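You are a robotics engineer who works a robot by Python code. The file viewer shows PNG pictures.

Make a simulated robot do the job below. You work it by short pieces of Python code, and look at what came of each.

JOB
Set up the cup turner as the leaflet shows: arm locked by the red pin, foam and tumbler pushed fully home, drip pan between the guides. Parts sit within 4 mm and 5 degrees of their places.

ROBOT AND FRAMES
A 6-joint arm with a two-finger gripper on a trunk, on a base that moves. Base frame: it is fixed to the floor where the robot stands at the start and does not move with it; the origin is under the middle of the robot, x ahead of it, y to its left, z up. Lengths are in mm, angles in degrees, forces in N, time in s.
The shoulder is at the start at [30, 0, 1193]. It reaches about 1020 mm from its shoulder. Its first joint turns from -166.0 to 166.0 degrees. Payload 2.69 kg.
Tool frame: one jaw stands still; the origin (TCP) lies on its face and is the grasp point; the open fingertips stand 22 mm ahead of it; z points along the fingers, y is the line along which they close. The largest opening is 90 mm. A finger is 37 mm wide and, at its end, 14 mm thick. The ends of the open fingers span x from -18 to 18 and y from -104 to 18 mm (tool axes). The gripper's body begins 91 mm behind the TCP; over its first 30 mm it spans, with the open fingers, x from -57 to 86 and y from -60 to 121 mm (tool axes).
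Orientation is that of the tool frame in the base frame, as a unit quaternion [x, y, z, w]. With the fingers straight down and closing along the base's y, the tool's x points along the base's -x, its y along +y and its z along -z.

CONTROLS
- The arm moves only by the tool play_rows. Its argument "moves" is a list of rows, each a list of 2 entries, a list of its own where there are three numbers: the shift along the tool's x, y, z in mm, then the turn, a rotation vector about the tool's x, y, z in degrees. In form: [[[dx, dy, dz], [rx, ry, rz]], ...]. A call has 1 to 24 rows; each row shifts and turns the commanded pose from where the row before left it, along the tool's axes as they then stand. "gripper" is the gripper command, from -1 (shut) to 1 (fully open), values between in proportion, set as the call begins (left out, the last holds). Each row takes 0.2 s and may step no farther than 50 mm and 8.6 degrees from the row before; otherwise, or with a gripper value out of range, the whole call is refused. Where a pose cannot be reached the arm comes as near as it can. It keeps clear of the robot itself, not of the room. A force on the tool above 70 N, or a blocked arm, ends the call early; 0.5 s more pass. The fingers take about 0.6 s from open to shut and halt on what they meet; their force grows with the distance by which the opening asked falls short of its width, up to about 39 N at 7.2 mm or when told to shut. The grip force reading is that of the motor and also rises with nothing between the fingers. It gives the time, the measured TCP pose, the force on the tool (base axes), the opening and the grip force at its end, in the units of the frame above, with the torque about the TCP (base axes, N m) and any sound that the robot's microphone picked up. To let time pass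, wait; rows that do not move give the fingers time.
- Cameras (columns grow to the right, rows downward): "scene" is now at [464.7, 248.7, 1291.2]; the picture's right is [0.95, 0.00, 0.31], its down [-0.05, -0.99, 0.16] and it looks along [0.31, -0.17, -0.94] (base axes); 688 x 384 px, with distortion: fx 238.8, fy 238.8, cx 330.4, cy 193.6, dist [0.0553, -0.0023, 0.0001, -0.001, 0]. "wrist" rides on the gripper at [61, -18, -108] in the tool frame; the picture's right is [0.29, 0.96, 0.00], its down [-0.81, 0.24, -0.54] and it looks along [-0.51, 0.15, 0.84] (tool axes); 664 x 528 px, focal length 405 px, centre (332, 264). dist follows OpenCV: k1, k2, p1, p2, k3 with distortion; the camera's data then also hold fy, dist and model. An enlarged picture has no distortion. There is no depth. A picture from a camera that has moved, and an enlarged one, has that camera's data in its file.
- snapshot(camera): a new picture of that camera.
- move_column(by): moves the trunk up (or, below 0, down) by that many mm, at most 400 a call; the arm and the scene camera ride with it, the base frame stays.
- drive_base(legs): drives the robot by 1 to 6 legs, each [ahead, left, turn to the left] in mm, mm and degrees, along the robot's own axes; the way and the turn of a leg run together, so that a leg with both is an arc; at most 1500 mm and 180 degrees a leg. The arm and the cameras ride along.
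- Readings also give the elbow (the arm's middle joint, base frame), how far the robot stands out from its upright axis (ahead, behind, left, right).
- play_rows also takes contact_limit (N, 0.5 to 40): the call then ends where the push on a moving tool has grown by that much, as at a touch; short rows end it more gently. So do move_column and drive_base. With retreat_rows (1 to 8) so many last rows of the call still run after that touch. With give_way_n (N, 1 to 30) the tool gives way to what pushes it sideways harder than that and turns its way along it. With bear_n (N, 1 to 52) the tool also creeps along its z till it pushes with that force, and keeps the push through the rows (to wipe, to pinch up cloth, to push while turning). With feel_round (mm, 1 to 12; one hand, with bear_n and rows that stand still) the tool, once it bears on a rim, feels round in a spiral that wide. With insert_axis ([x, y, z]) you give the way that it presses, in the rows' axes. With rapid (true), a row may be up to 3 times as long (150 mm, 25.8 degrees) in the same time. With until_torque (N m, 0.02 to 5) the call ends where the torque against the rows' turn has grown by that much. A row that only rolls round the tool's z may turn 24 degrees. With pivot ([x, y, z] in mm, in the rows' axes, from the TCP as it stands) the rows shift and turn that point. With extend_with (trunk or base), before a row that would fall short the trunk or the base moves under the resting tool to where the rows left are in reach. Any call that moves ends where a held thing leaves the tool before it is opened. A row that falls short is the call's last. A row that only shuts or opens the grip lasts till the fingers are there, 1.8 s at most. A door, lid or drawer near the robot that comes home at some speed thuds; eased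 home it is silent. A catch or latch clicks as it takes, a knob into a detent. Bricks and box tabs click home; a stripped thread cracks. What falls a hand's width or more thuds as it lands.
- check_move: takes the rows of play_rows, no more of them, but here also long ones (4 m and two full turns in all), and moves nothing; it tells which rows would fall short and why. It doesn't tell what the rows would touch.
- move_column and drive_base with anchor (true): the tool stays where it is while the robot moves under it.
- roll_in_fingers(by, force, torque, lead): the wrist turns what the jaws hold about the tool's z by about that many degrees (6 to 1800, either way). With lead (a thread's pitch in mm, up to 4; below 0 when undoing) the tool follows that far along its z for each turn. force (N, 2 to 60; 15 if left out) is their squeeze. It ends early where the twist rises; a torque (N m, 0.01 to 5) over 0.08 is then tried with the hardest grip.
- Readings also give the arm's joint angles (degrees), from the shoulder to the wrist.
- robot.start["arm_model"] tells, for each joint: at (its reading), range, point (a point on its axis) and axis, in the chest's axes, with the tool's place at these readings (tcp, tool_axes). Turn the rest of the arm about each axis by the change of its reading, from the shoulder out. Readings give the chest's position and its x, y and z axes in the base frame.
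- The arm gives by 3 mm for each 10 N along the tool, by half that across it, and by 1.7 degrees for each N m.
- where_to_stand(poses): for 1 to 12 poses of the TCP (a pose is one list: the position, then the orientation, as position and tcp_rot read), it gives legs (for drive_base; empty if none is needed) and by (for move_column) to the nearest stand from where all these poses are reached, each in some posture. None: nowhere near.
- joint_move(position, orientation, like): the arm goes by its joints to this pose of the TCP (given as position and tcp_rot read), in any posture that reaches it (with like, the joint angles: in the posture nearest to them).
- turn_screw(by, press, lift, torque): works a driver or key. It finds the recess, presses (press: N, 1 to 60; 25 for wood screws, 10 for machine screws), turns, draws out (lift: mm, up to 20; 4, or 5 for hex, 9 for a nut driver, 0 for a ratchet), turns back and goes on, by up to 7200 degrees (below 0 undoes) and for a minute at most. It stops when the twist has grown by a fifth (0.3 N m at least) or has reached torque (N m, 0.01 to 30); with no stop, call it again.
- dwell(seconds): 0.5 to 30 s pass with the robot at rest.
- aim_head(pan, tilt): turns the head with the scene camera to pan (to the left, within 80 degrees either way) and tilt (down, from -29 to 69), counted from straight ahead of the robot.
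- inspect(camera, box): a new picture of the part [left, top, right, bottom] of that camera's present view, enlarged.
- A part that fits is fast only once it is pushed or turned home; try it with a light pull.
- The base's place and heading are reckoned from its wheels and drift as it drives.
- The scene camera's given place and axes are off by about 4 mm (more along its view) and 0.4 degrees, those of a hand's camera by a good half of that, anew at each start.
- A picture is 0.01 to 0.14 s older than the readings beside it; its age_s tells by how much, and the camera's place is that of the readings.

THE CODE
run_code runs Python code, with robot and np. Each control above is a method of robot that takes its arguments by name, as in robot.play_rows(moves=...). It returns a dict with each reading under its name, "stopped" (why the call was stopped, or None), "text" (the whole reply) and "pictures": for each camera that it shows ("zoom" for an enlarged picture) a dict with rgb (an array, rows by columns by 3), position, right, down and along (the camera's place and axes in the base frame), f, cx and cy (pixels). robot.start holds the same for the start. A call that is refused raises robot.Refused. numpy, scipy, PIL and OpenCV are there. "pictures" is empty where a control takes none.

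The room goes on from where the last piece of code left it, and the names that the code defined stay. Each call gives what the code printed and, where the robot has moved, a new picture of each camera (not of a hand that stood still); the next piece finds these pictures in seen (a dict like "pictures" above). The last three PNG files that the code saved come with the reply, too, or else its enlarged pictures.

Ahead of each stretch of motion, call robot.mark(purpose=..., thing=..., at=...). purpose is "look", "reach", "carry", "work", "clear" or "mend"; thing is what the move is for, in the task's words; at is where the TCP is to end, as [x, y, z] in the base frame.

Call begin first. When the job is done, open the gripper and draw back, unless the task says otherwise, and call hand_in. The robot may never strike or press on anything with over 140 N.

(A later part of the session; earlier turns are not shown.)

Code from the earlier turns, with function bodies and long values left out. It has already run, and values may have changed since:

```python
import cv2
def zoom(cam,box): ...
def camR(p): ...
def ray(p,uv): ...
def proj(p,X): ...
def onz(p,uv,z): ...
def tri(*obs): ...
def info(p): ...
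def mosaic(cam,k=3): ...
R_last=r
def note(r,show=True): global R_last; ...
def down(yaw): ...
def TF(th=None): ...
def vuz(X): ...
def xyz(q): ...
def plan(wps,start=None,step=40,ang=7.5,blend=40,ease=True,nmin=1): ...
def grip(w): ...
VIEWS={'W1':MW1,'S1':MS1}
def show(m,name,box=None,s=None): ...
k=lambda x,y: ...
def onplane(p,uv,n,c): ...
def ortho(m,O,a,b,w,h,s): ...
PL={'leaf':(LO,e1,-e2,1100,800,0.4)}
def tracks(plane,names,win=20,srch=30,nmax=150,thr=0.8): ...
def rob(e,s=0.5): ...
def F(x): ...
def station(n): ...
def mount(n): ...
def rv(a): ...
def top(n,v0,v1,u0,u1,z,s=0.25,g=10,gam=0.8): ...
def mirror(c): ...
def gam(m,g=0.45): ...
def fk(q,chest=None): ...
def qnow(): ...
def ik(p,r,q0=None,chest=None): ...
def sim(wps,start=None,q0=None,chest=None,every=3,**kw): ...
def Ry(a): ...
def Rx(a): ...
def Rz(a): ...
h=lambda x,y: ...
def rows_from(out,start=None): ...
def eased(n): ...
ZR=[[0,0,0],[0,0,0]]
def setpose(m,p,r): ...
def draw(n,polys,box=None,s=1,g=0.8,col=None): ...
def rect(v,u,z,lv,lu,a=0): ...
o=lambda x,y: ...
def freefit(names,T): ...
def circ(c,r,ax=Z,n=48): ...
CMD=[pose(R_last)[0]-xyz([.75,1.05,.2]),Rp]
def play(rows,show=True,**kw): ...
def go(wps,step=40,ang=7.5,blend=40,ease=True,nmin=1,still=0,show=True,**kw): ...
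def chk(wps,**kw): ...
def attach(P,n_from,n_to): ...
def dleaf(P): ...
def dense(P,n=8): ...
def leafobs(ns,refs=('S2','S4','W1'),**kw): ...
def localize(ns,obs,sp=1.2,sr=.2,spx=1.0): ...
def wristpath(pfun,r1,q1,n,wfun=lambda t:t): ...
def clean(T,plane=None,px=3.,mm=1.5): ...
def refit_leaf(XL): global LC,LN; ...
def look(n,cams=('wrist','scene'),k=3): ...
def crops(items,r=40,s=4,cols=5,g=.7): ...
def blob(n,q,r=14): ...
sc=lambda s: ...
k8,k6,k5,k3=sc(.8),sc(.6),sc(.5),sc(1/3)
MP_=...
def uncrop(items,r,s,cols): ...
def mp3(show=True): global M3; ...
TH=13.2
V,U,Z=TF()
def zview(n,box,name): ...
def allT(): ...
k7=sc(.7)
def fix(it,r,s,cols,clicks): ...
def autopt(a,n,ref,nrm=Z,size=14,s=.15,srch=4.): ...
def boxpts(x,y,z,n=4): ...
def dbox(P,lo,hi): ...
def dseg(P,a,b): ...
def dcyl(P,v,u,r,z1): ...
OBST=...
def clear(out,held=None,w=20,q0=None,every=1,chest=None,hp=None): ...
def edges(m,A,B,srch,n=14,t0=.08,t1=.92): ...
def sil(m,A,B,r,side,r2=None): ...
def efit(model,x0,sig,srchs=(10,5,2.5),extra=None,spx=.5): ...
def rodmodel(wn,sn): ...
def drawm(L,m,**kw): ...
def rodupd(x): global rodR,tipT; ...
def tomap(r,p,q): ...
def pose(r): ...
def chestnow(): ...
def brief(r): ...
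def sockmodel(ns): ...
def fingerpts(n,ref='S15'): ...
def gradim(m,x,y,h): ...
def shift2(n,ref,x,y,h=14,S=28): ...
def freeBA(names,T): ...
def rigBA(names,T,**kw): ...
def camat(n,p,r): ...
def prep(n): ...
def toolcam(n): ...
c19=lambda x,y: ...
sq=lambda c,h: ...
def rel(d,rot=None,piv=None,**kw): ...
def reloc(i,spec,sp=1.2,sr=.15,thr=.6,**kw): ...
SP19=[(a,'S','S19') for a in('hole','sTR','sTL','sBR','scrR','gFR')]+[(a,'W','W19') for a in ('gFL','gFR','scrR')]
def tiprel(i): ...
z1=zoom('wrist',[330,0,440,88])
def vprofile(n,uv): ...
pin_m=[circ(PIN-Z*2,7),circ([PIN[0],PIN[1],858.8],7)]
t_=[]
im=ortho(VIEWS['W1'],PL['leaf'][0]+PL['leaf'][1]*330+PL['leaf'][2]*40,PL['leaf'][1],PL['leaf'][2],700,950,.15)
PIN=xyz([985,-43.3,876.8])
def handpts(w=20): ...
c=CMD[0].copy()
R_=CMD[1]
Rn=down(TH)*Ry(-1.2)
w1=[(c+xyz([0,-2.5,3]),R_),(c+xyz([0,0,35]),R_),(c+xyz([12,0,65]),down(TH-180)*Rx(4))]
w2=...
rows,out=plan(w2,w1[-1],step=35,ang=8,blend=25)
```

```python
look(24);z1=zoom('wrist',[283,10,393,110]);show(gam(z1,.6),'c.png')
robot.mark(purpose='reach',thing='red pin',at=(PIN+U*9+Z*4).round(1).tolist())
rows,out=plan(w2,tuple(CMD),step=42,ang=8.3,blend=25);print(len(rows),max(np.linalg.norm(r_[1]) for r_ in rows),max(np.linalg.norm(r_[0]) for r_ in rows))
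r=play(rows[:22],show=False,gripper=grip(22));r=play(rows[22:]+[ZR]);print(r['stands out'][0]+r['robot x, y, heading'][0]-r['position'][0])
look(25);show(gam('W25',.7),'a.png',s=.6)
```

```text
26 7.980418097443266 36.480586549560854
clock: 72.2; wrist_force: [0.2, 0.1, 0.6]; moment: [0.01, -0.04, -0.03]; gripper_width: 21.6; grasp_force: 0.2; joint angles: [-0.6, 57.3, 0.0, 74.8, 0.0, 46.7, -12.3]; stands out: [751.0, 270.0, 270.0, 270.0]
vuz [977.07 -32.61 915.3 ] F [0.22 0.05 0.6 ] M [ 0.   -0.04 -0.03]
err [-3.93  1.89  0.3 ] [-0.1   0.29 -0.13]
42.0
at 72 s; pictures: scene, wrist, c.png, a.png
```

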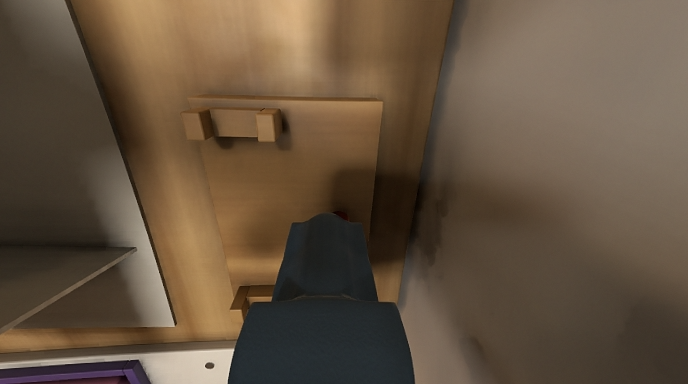

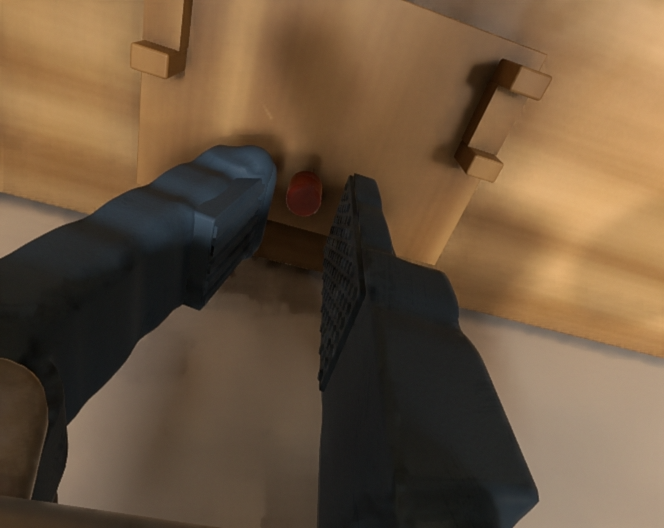

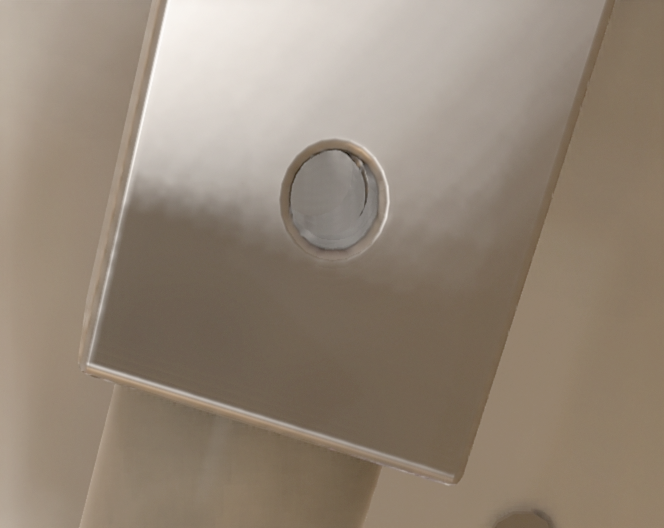

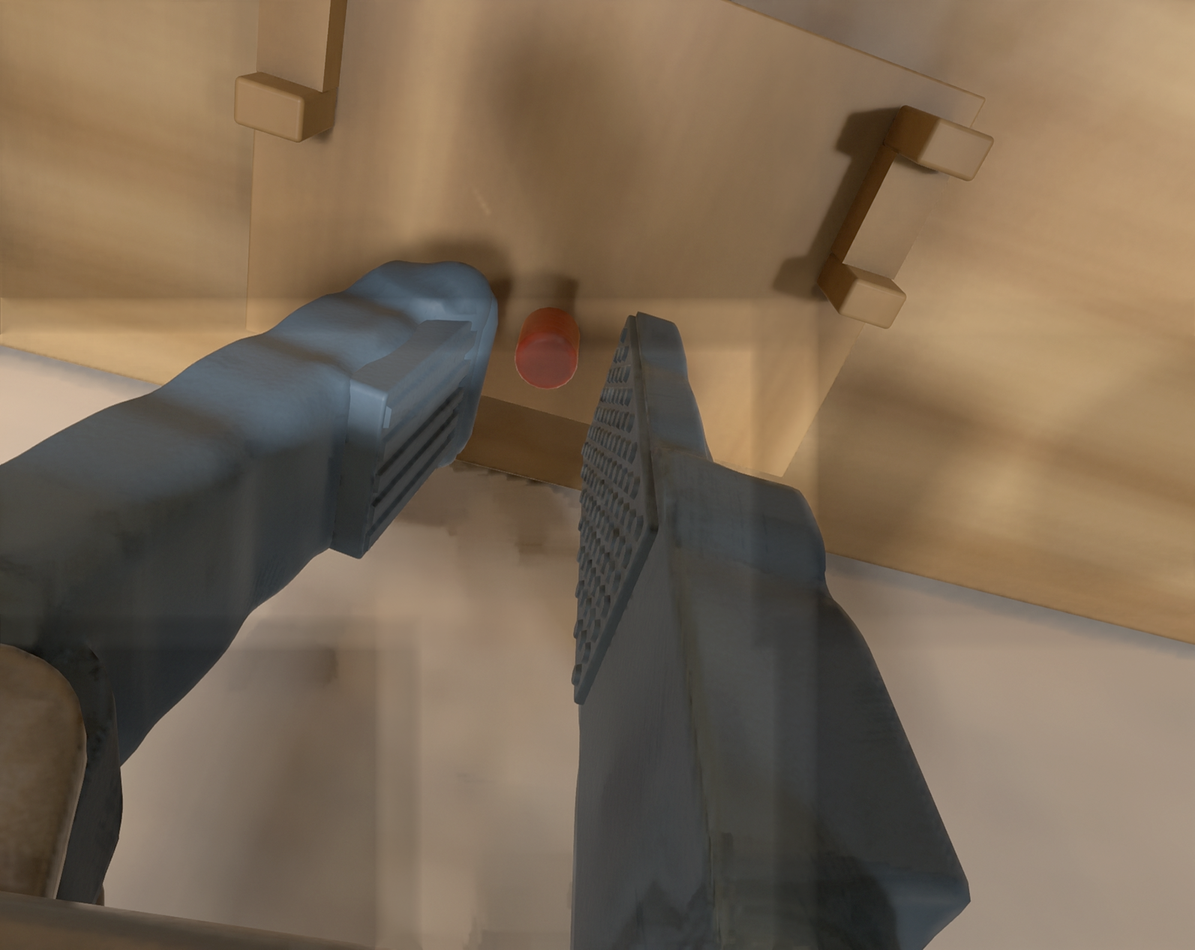

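```python
reloc(24,[('hole','W','W13'),('scrL','W','W13' if 0 else 'S13'),('scrR','W','W13'),('scrR','S','W13'),('hole','S','W13'),('gFR','S','S19'),('stand','W','S13'),('stand','S','S13')],thr=.5,size=13)
SPB=[('bFL','S','S15'),('bFR','W','S16'),('scrL','S','S15'),('stand','S','S15'),('gFL','S','S15')]
reloc(25,SPB,thr=.4,size=13)
def arcsegs(m,c,r,ax,a0,a1,n=6,away=None):
    ax=np.array(ax,float);w=m['position']-c;w=w-ax*(w@ax);w/=np.linalg.norm(w);b=np.cross(ax,w);t=np.radians(np.linspace(a0,a1,n+1));rr=r/np.cos((t[1]-t[0])/2)**.67
    P=c+rr*(np.cos(t)[:,None]*w+np.sin(t)[:,None]*b);return [(m,P[i],P[i+1]) for i in range(n)]
def pinmodel(x):
    c=PIN+x[:3];r=7+x[3];L=[];b=np.array([c[0],c[1],858.8+x[4]])
    for n in ('W25','S15','S16','Za','S24'): L+=arcsegs(VIEWS[n],c-Z*1.3,r,Z,100,260,8)
    for n in ('W25','Za','S24'): L+=arcsegs(VIEWS[n],b,r,Z,-80,80,8)
    L+=arcsegs(VIEWS['W11'],c-Z*.6,r,Z,130,230,4)
    return L
xp=efit(pinmodel,np.zeros(5),np.array([2,2,3,.5,2]),srchs=(6,3));print(vuz(PIN+xp[:3]),xp[3:]);L=pinmodel(xp);t_=[]
for n in ('W25','Za','S16','S24','W11'):
    c_=proj(VIEWS[n],PIN-Z*7)[0].astype(int);h_=int(VIEWS[n]['f']*17/((PIN-VIEWS[n]['position'])@VIEWS[n]['along']))
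    t_.append(cv2.resize(drawm(L,VIEWS[n],box=(c_[0]-h_,c_[1]-h_,c_[0]+h_,c_[1]+h_),s=150/h_),(300,300)))
show(np.hstack(t_),'b.png');p,q=VIEWS['W25']['tcp'];print(vuz(p),vuz(q.as_matrix().T))
wt=toolcam('W3');wm=mirror(wt);o=lambda x,y:(x+400,y+380)
print('nose',tri((wt,o(447,130)),(wm,o(385,378))),'fixed front',tri((wt,o(648,148)),(wm,o(571,372))))
```

```text
skip stand S24 0.13
7 obs px [0.49 0.74] corr [0.11 0.72 1.22] [ 0.12 -0.01 -0.02]
skip bFR W25 0.24
4 obs px [0.36 0.5 ] corr [ 0.31 -0.52 -1.52] [-0.01 -0.03  0.2 ]
edge res [(14, 0.6), (14, -0.8), (10, -1.9), (14, -0.6), (14, -0.5), (14, -0.2), (14, 0.1), (14, 0.3), (14, 0.2), (14, 0.2), (14, 0.3), (14, -0.1), (14, -0.8), (14, -0.6), (14, 0.0), (14, 0.2), (14, 0.2), (14, 0.0), (14, -0.1), (14, -0.5), (14, -0.4), (14, -0.0), (14, 0.1), (14, 0.1), (14, 0.1), (14, 0.1), (14, 0.0), (2, 3.0), (1, 3.0), (6, 3.3), (14, 2.3), (14, 0.4), (14, 1.4), (14, 0.1), (14, 1.2), (14, 2.8), (1, 2.9), (1, 3.0), (14, 1.9), (14, 0.1), (14, 0.1), (14, 0.1), (14, 0.1), (14, 0.0), (14, 0.2), (9, -0.1), (14, -0.2), (13, -2.2), (14, -0.8), (9, -2.8), (14, -2.2), (14, -1.6), (14, -0.7), (14, 0.4), (14, 0.0), (14, 0.3), (14, 0.3), (14, 0.0)]
[985.   -43.   874.82] [-0.03  0.42]
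[977.38 -33.13 913.78] [[-1.   -0.   -0.02]
 [-0.    1.   -0.  ]
 [ 0.02 -0.   -1.  ]]
nose (array([ 15.19, -20.35,   9.1 ]), [0.09, 0.09]) fixed front (array([15.17,  1.32, 21.03]), [0.08, 0.08])
at 72 s; pictures: b.png
```

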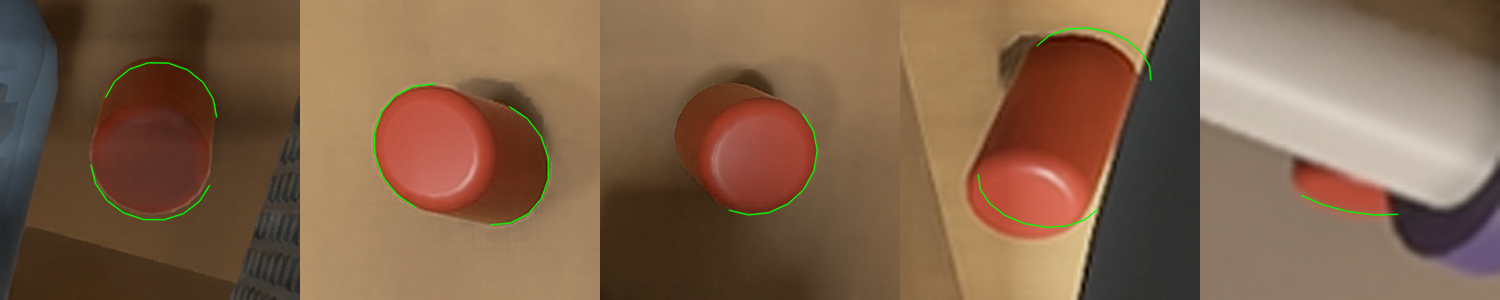

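```python
PIN=xyz([985,-43,875]);CMD[0]=VIEWS['W25']['tcp'][0]*.7+pose(R_last)[0]*.3;R_=CMD[1]
out=[(xyz(a),R_) for a in ([979,-33.6,911],[981.5,-34.2,906],[983.3,-34.6,901],[984,-34.8,896],[984,-34.8,891],[984,-34.8,887],[984,-34.9,884],[984,-35,882],[984,-35.2,881],[984,-35.3,880.3])]
r=play(rows_from(out,tuple(CMD))+[ZR]*2,contact_limit=3);look(26);reloc(26,[('bFL','S','S25'),('scrL','S','S25'),('stand','S','S25'),('bFL','W','W15')],thr=.4,size=13)
p,q=VIEWS['W26']['tcp'];print(vuz(p),q.inv().apply(PIN-p))
pin_m=[circ(PIN-Z*1.3,7),circ([PIN[0],PIN[1],858.8],7)]
show(draw('W26',pin_m,box=(700,400,1300,900),s=1.8,g=.55),'a.png')
```

```text
STOPPED stopped in row 11: the force on the tool changed by as much as was asked; the commanded pose now lies on the row's line, as far along as the tool got
clock: 74.9; wrist_force: [-0.2, 0.8, 1.1]; moment: [0.01, 0.02, 0.01]; gripper_width: 21.6; grasp_force: 0.2; joint angles: [-0.4, 61.8, 0.0, 71.1, 0.1, 46.0, -12.5]; stands out: [762.0, 270.0, 270.0, 270.0]; stopped in row 11: the force on the tool changed by as much as was asked; the commanded pose now lies on the row's line, as far along as the tool got
vuz [987.97 -37.41 881.2 ] F [-0.01  0.82  1.1 ] M [0.01 0.02 0.01]
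err [ 3.97 -2.11  0.9 ] [-0.1   0.29 -0.24]
3 obs px [0.25 2.75] corr [-1.39  0.27  0.76] [ 0.06 -0.05  0.1 ]
[986.58 -37.13 881.96] [ 1.68 -5.87  6.94]
at 75 s; pictures: scene, wrist, a.png
```

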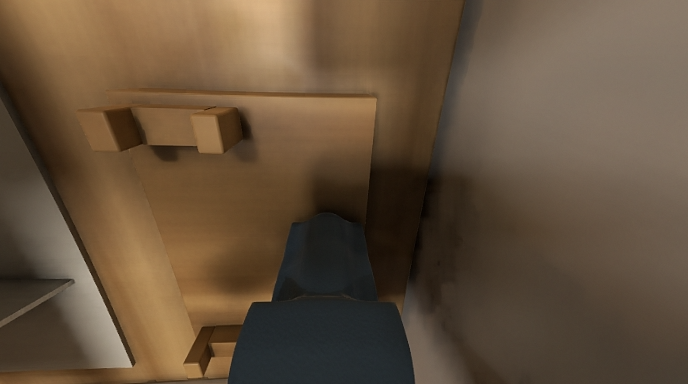

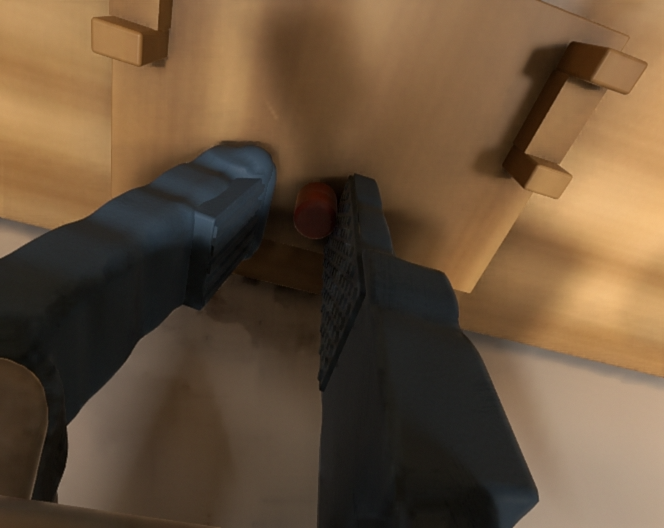

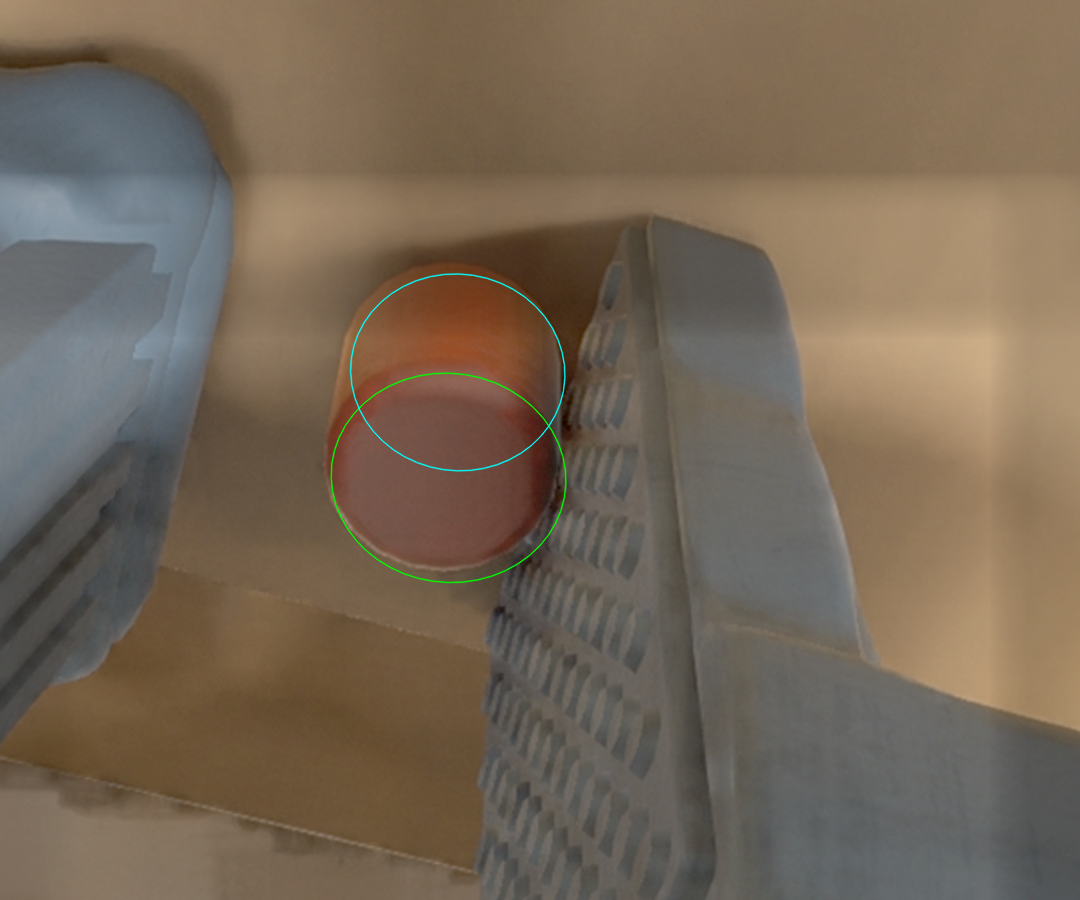

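```python
r=rel([0,.5,0],nmin=1,still=4,gripper=grip(7));look(27)
show(draw('W27',[],box=(700,400,1300,900),s=1.8,g=.55),'a.png')
```

```text
clock: 76.2; wrist_force: [1.0, 0.0, 1.5]; mean force: [0.73, 0.19, 1.34]; moment: [-0.01, -0.03, 0.03]; gripper_width: 12.3; grasp_force: 21.8; joint angles: [-0.4, 61.7, 0.0, 71.2, 0.1, 46.0, -12.5]; stands out: [761.0, 270.0, 270.0, 270.0]
vuz [987.57 -36.9  881.3 ] F [0.75 0.02 1.34] M [-0.02 -0.03  0.03]
err [-0.4  0.   0.1] [-0.09  0.4  -0.24]
at 76 s; pictures: scene, wrist, a.png
```

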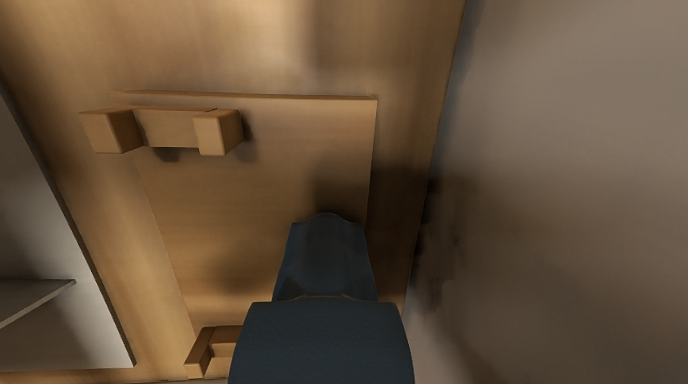

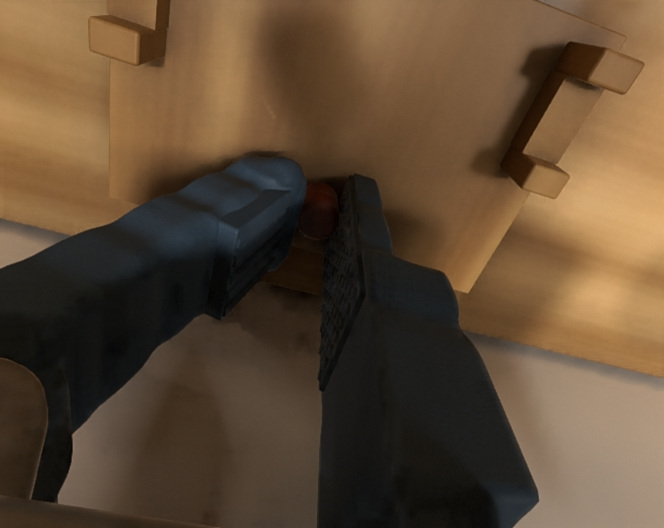

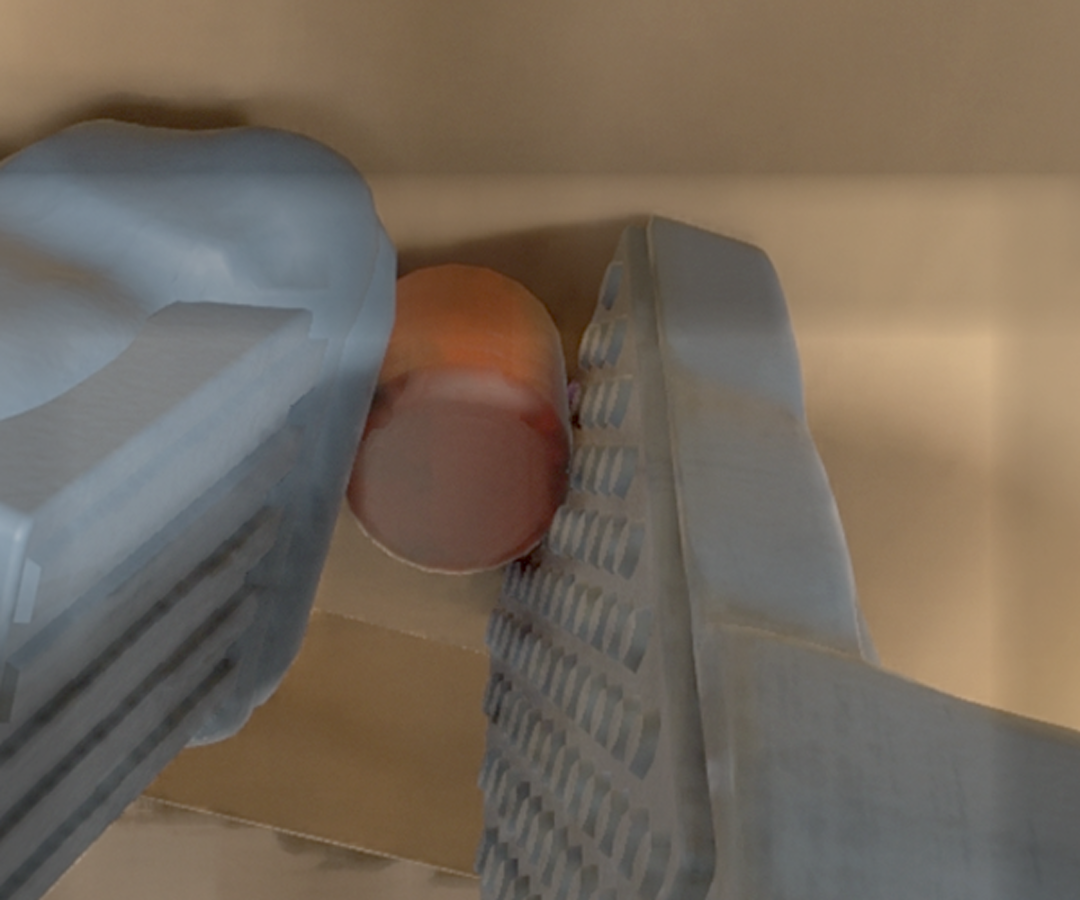

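```python
robot.mark(purpose='carry',thing='red pin',at=(M3['hole']+U*8.5+Z*22).round(1).tolist())
r=rel([0,0,13],step=4,contact_limit=6);look(28,('wrist',))
show(draw('W28',[],box=(700,400,1300,900),s=1.8,g=.55),'a.png')
```

```text
clock: 77.9; wrist_force: [0.4, -0.5, -0.2]; moment: [0.01, 0.02, 0.03]; gripper_width: 12.3; grasp_force: 22.1; joint angles: [-0.4, 60.4, 0.0, 71.6, 0.1, 46.9, -12.4]; stands out: [761.0, 270.0, 270.0, 270.0]
vuz [985.81 -36.08 895.4 ] F [ 0.28 -0.58 -0.2 ] M [0.01 0.02 0.03]
err [-2.16  0.82  1.2 ] [-0.09  0.4  -0.24]
at 78 s; pictures: scene, wrist, a.png
```

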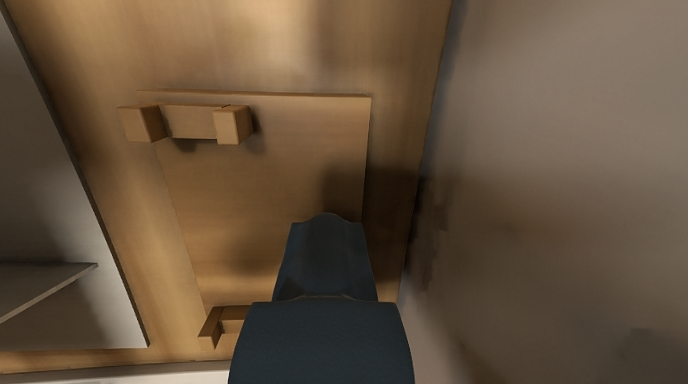

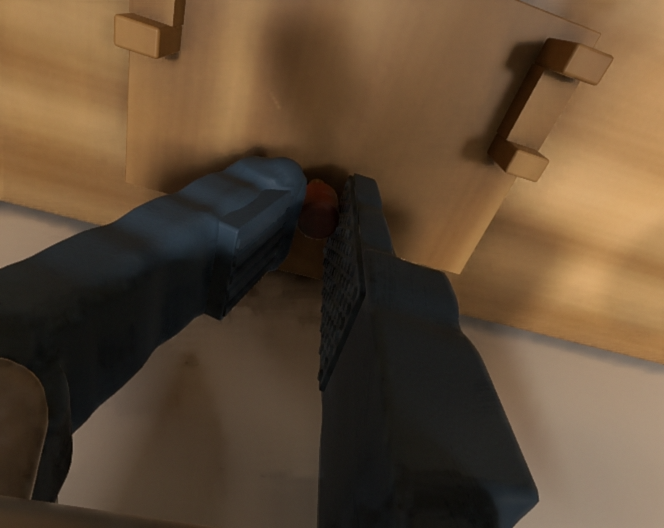

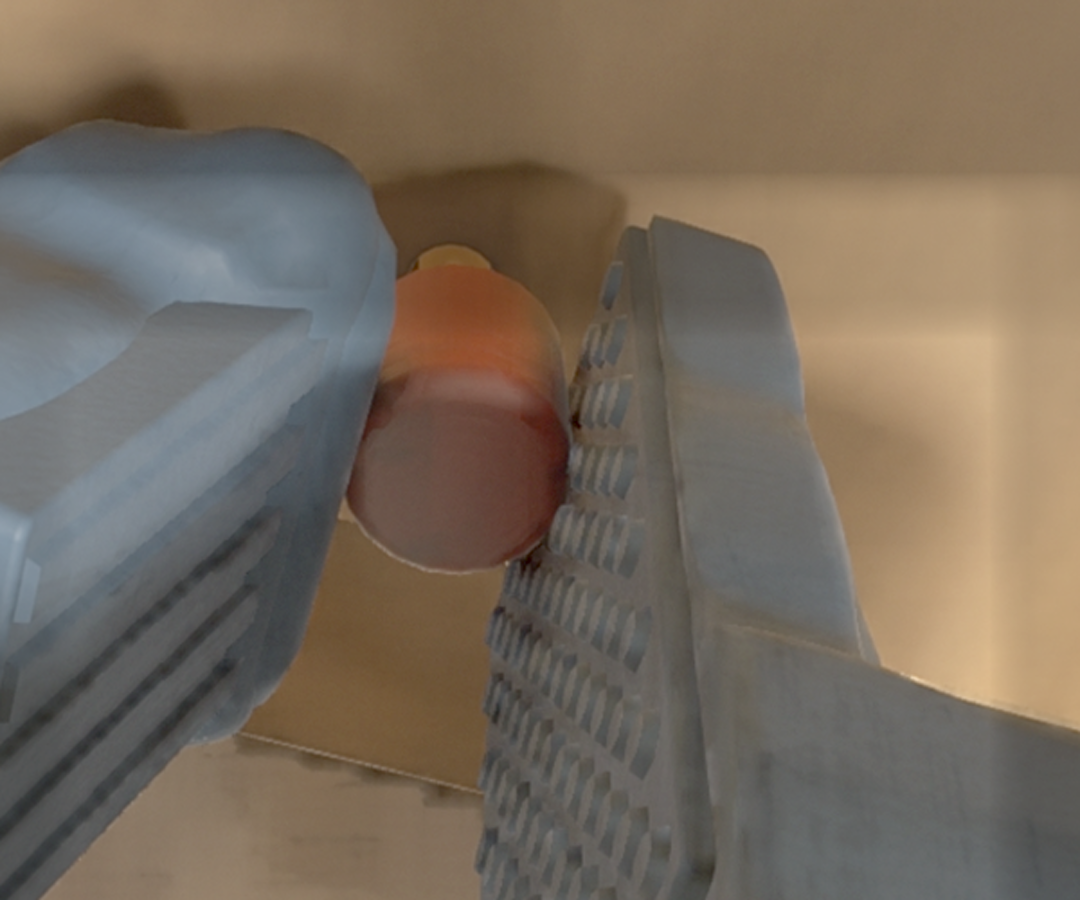

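```python
c=CMD[0].copy();R_=CMD[1];HOLE=M3['hole'].copy()
pinP=np.vstack([circ([2,-6,z],7 if z<22 else 2.5,n=8) for z in (6,21,30,42)])
OBST['motor']=lambda P:dbox(P,(936,-286,830),(1014,-202,968));OBST['sock']=lambda P:dbox(P,(891.4,-257.8,913),(937,-230,941))
wps=[(c+xyz([0,0,25]),R_),(xyz([945,-80,990]),R_),(xyz([915,-180,1015]),R_),(xyz([906,-236,1010]),R_),(xyz([906.5,-237,992]),R_)]
rows,out=plan(wps,tuple(CMD),step=25,blend=10);clear(out,pinP,w=12,every=2)
r=play(rows+[ZR]*2);look(29)
show(gam('W29',.7),'a.png',s=.6);show(draw('W29',[circ(HOLE,3.1)],box=(700,400,1300,900),s=1.8,g=.55),'b.png')
```

```text
0 [988. -37. 903.] [ -0.  60.  71.   0.  47. -13.]  ['held-board 4', 'fore-wall 5', 'body-wall 7']
2 [976. -49. 939.] [  1.  56.  74.   0.  49. -14.]  ['fore-wall 17', 'body-wall 19', 'head-wall 22']
4 [953. -72. 977.] [  3.  51.  78.   0.  50. -17.]  ['fore-wall 40', 'body-wall 42', 'head-wall 44']
6 [ 936. -110.  997.] [  7.  48.  79.   0.  51. -20.]  ['wcam-leaf 33', 'fore-wall 57', 'fing-motor 59']
8 [ 922. -156. 1009.] [ 11.  48.  78.   1.  53. -24.]  ['wcam-leaf 23', 'fing-motor 30', 'held-motor 40']
10 [ 911. -203. 1013.] [ 15.  49.  75.   1.  55. -29.]  ['wcam-leaf 23', 'held-motor 24', 'fing-motor 25']
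12 [ 906. -237. 1001.] [ 18.  52.  71.   1.  56. -31.]  ['fing-motor 16', 'held-sock 18', 'held-motor 27']
13 [ 907. -237.  992.] [ 18.  53.  71.   1.  55. -31.]  ['held-sock 9', 'fing-motor 11', 'held-motor 25']
clock: 81.9; wrist_force: [-0.2, -0.1, 0.4]; mean force: [0.26, 0.03, -0.14]; moment: [-0.01, -0.01, -0.01]; gripper_width: 12.3; grasp_force: 22.0; joint angles: [17.7, 51.5, 0.0, 72.7, 0.4, 54.8, -30.7]; stands out: [733.0, 270.0, 270.0, 270.0]
vuz [ 905.3 -234.7  994.5] F [ 0.26 -0.03 -0.14] M [-0.01 -0.01 -0.01]
err [-1.2  2.3  2.5] [-0.09  0.4  -0.24]
at 82 s; pictures: scene, wrist, a.png, b.png
```

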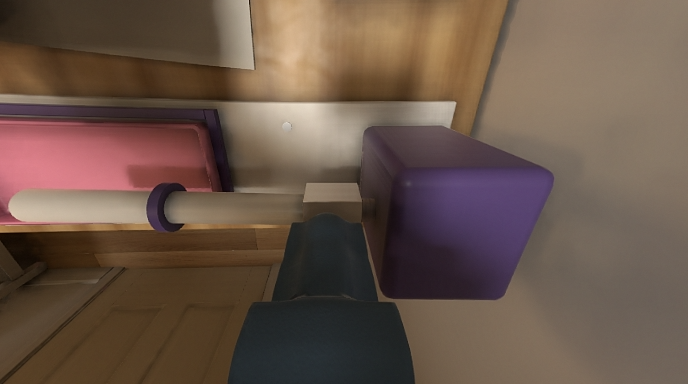

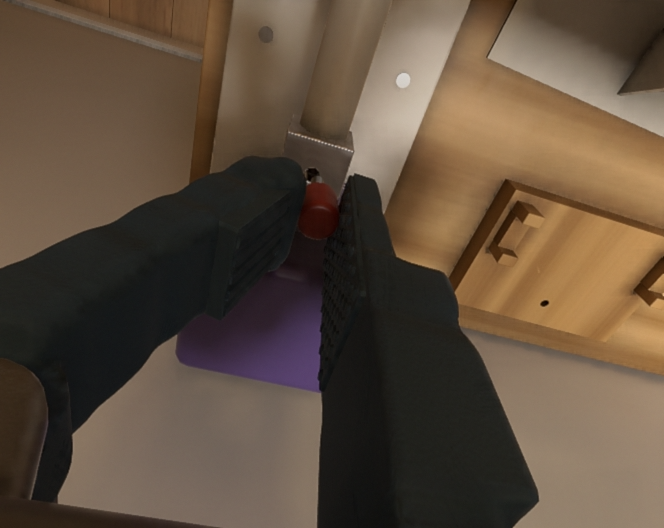

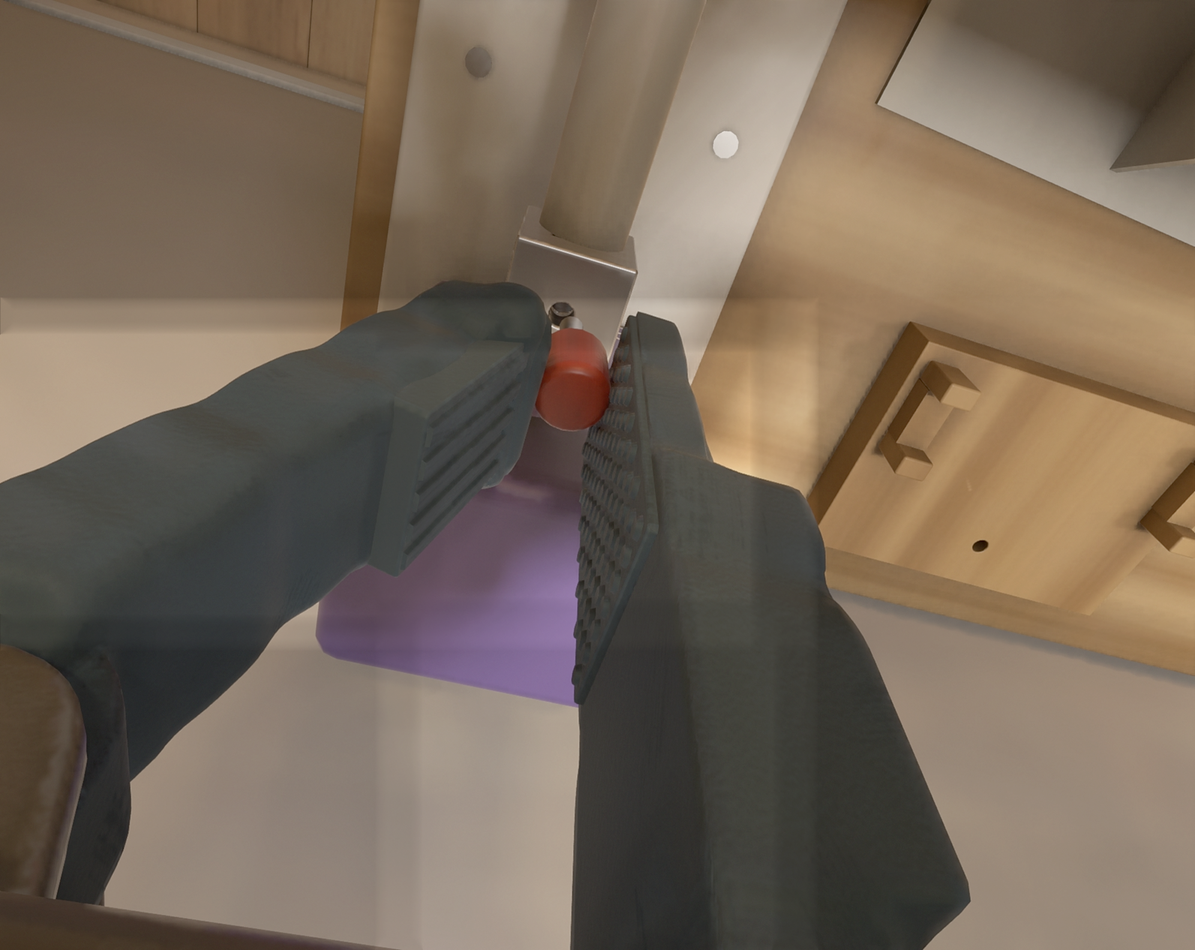

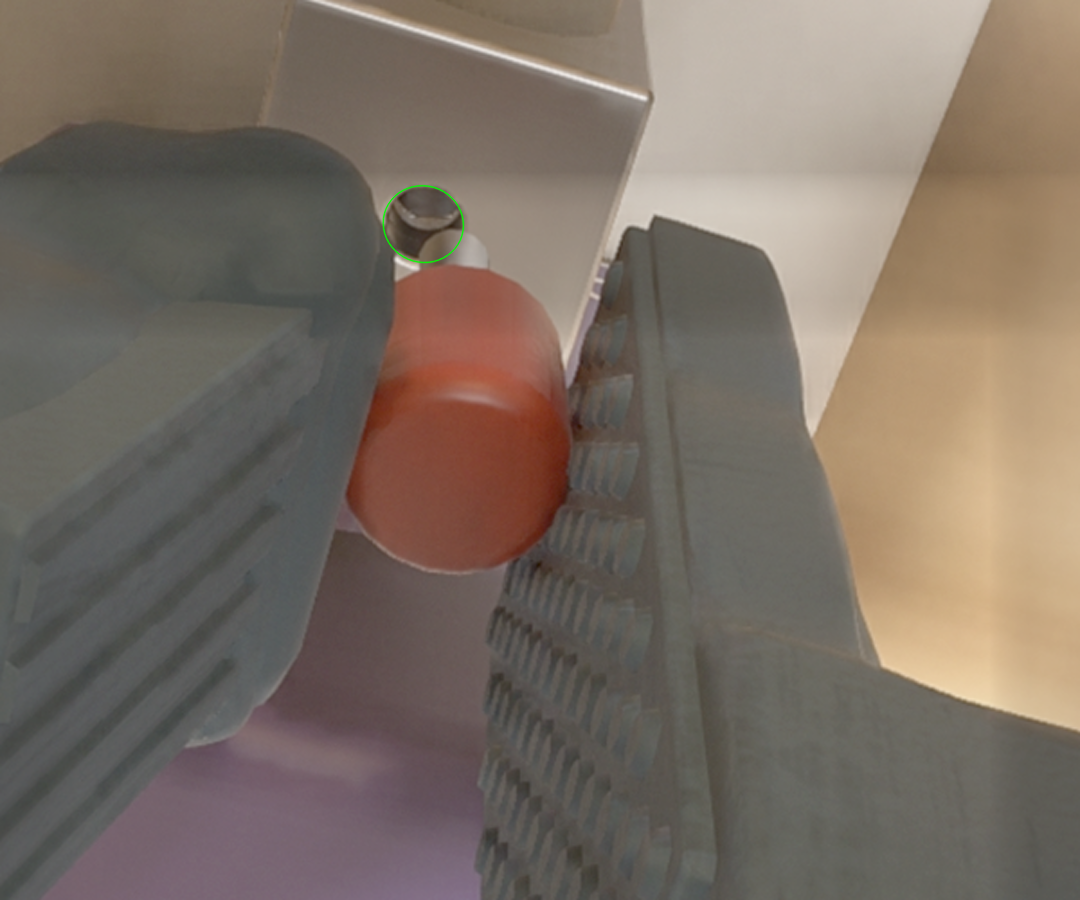

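```python
MP_['phole']={'W29':blob('W29',k6(980,546),22)}
obs=[]
for a,n,ref in [('scrL','W29','S13'),('scrR','W29','W13'),('stand','W29','S13'),('scrL','S29','S13'),('stand','S29','S13'),('gFL','S29','S15'),('sTL','W29','S13'),('sTR','W29','S13')]:
    q,mv=autopt(a,n,ref,size=13,s=.06);print(a,n,round(mv,2),q-proj(VIEWS[n],M3[a])[0])
    if mv>.5: obs.append((n,M3[a],q))
localize(['W29','S29'],obs,spx=.5);print('board hole',vuz(onz(VIEWS['W29'],MP_['phole']['W29'],858.8)))
Zp=zview('W29',[262,155,372,243],'Zp');tz=toolcam('W29');tz.update({a:Zp[a] for a in('rgb','f','cx','cy')})
def pinm(c,x,L_=None):
    b=np.array([2.5+x[0],-6.3+x[1],21.5+x[2]]);ax=rv([x[3],x[4],0]).apply([0,0,1]);t=b-ax*(14.7+x[5])
    L=arcsegs(c,t,7,ax,115,245,8)+arcsegs(c,b,7,ax,-35,35,4)+arcsegs(c,b,7,ax,-80,-35,3)+arcsegs(c,b,7,ax,35,80,3)
    if L_: L+=arcsegs(c,b+ax*(L_+x[6]),2.5+x[7],ax,-70,70,5)
    return L
t26=toolcam('W26');x26=efit(lambda x:pinm(t26,x),[0,0,0,0,1.2,0],np.array([2,2,.3,3,.5,1.5]),srchs=(8,4,2.5));print(x26)
x29=efit(lambda x:pinm(tz,x,18),np.r_[x26[0],x26[1]+.3,x26[2],2,x26[4:],0,0],np.array([2,2,.2,4,2,.1,3,.3]),srchs=(12,6,3));print(x29)
show(np.hstack([drawm(pinm(tz,x29,18),tz,box=(130,0,530,528),s=2,g=.55),draw(Zp,[circ(HOLE,3.1),circ(HOLE-Z*8,3)],box=(130,0,530,528),s=2,g=.55)]),'a.png')
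show(gam(Zp,.5),'b.png',box=(240,40,400,190),s=5)
```

```text
scrL W29 0.8 [ 0.99 -0.15]
scrR W29 0.72 [ 0.28 -0.17]
stand W29 0.61 [ 0.75 -2.49]
scrL S29 0.72 [-0.84  0.56]
stand S29 0.86 [-1.48  0.62]
gFL S29 0.39 [-2.75  1.02]
sTL W29 0.66 [-2.83  1.37]
sTR W29 0.29 [-1.75  1.45]
6 obs px [0.42 0.86] corr [-0.48  0.4   0.02] [-0.15 -0.24 -0.15]
board hole [985.84 -42.9  858.8 ]
edge res [(14, 0.8), (12, 0.2), (14, -0.0), (14, -0.2), (14, -0.1), (14, -0.2), (14, 0.1), (14, 0.1), (14, 0.0), (14, -0.1), (14, -0.2), (14, -0.1), (14, 0.2), (14, 0.1), (14, 0.1), (14, -0.0), (14, 0.1), (14, 0.2)]
[ 0.57 -0.26  0.15 -0.06  1.03 -0.49]
edge res [(11, 2.3), (14, 0.8), (14, -0.4), (14, 0.6), (14, -1.2), (14, -0.5), (14, 0.3), (14, 2.3), (13, 0.3), (14, -0.2), (14, 0.0), (14, 0.0), (14, -0.1), (14, -0.2), (14, -0.1), (14, -0.1), (14, 0.1), (14, -0.0), (14, -0.2), (14, 0.3)]
[ 0.56 -0.02  0.15  2.44  0.64 -0.47 -0.61 -0.04]
at 82 s; pictures: a.png, b.png
```

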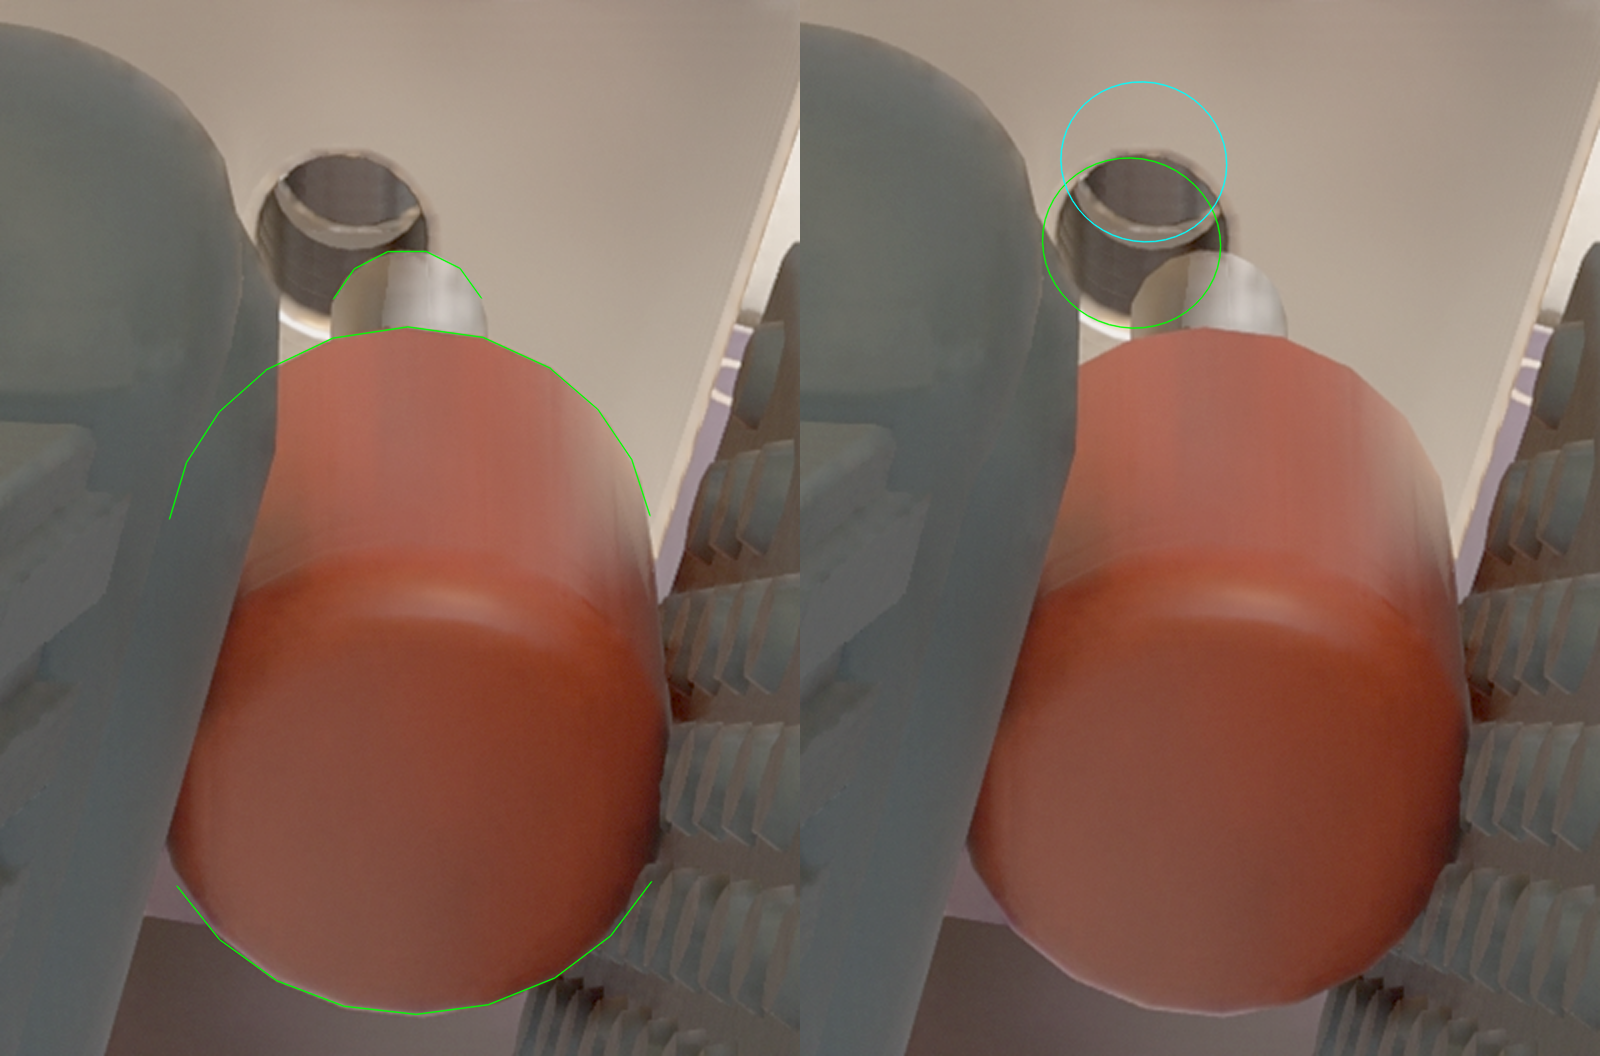

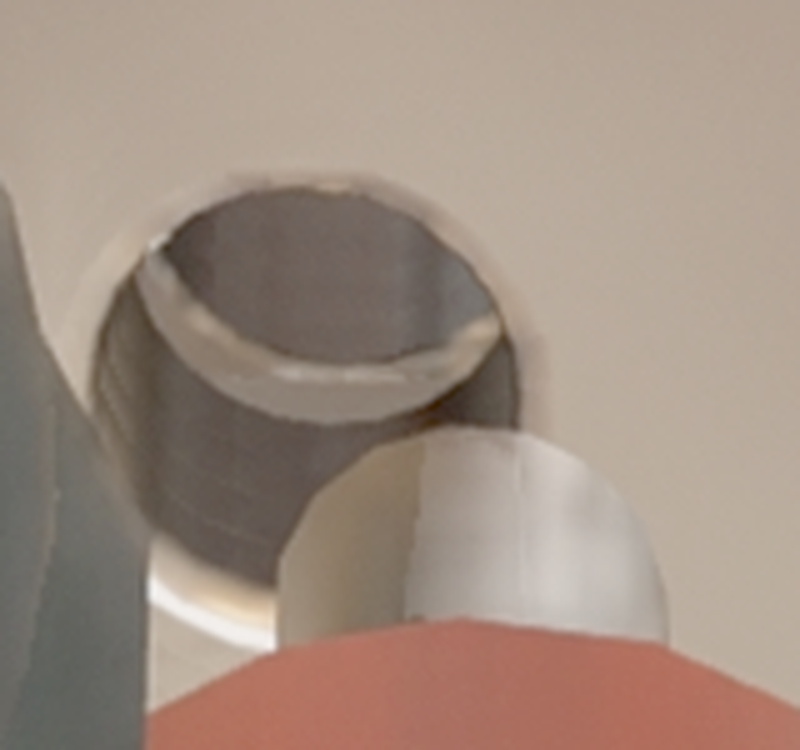

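```python
hq=proj(VIEWS['W29'],onz(Zp,(301,121.6),HOLE[2]))[0];MP_['hole']['W29']=hq
localize(['W29','S29'],obs+[('W29',HOLE,hq)]*4,spx=.7)
pb=np.array([2.5+x29[0],-6.3+x29[1],21.5+x29[2]]);pax=rv([x29[3],x29[4],0]).apply([0,0,1]);ptip=pb+pax*19.5
def pinrel(i):
    p,q=VIEWS['W%d'%i]['tcp'];d=vuz(p+q.apply(ptip)-HOLE);a=vuz(np.degrees(np.cross(q.apply(pax),-Z)));print('tip-hole',d,'turn needed',a);return d,a
d,a=pinrel(29)
SP29=[('hole','W','W29'),('scrL','W','W29'),('scrR','W','W29'),('stand','W','W29'),('sTL','W','W29'),('sTR','W','W29'),('scrL','S','S29'),('stand','S','S29'),('gFL','S','S29'),('sTL','S','S29'),('sRL','S','S29')]
r=rel(np.array([-.2,0,2.5])-d,rot=a,piv=ptip,step=4,still=2,contact_limit=3)
look(30);reloc(30,SP29,thr=.45);pinrel(30)
Zp=zview('W30',[262,155,372,243],'Zp');p,q=VIEWS['W30']['tcp'];t_=p+q.apply(ptip)
show(draw(Zp,[circ(HOLE,3.45),circ([t_[0],t_[1],HOLE[2]],2.5)],box=(200,40,460,260),s=4,g=.55),'a.png')
```

```text
10 obs px [0.3  0.76] corr [-0.15 -0.13 -0.24] [ 0.03 -0.12 -0.14]
tip-hole [-3.48  1.87 12.12] turn needed [2.5  0.26 0.  ]
clock: 83.5; wrist_force: [0.0, 0.0, 1.1]; mean force: [0.17, -0.23, 0.04]; moment: [0.01, -0.01, 0.01]; gripper_width: 12.3; grasp_force: 22.0; joint angles: [18.6, 53.8, 0.0, 69.7, 2.8, 57.0, -32.8]; stands out: [741.0, 270.0, 270.0, 278.0]
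vuz [ 907.78 -238.16  985.  ] F [ 0.11 -0.26  0.04] M [ 0.01 -0.01  0.01]
err [-2.18  2.52  2.36] [-0.15  0.33 -0.2 ]
skip hole W30 0.39
10 obs px [0.25 0.32] corr [ 0.92 -0.28  0.01] [-0.03 -0.16 -0.18]
tip-hole [-0.01 -0.01  2.61] turn needed [0.11 0.13 0.  ]
at 84 s; pictures: scene, wrist, a.png
```

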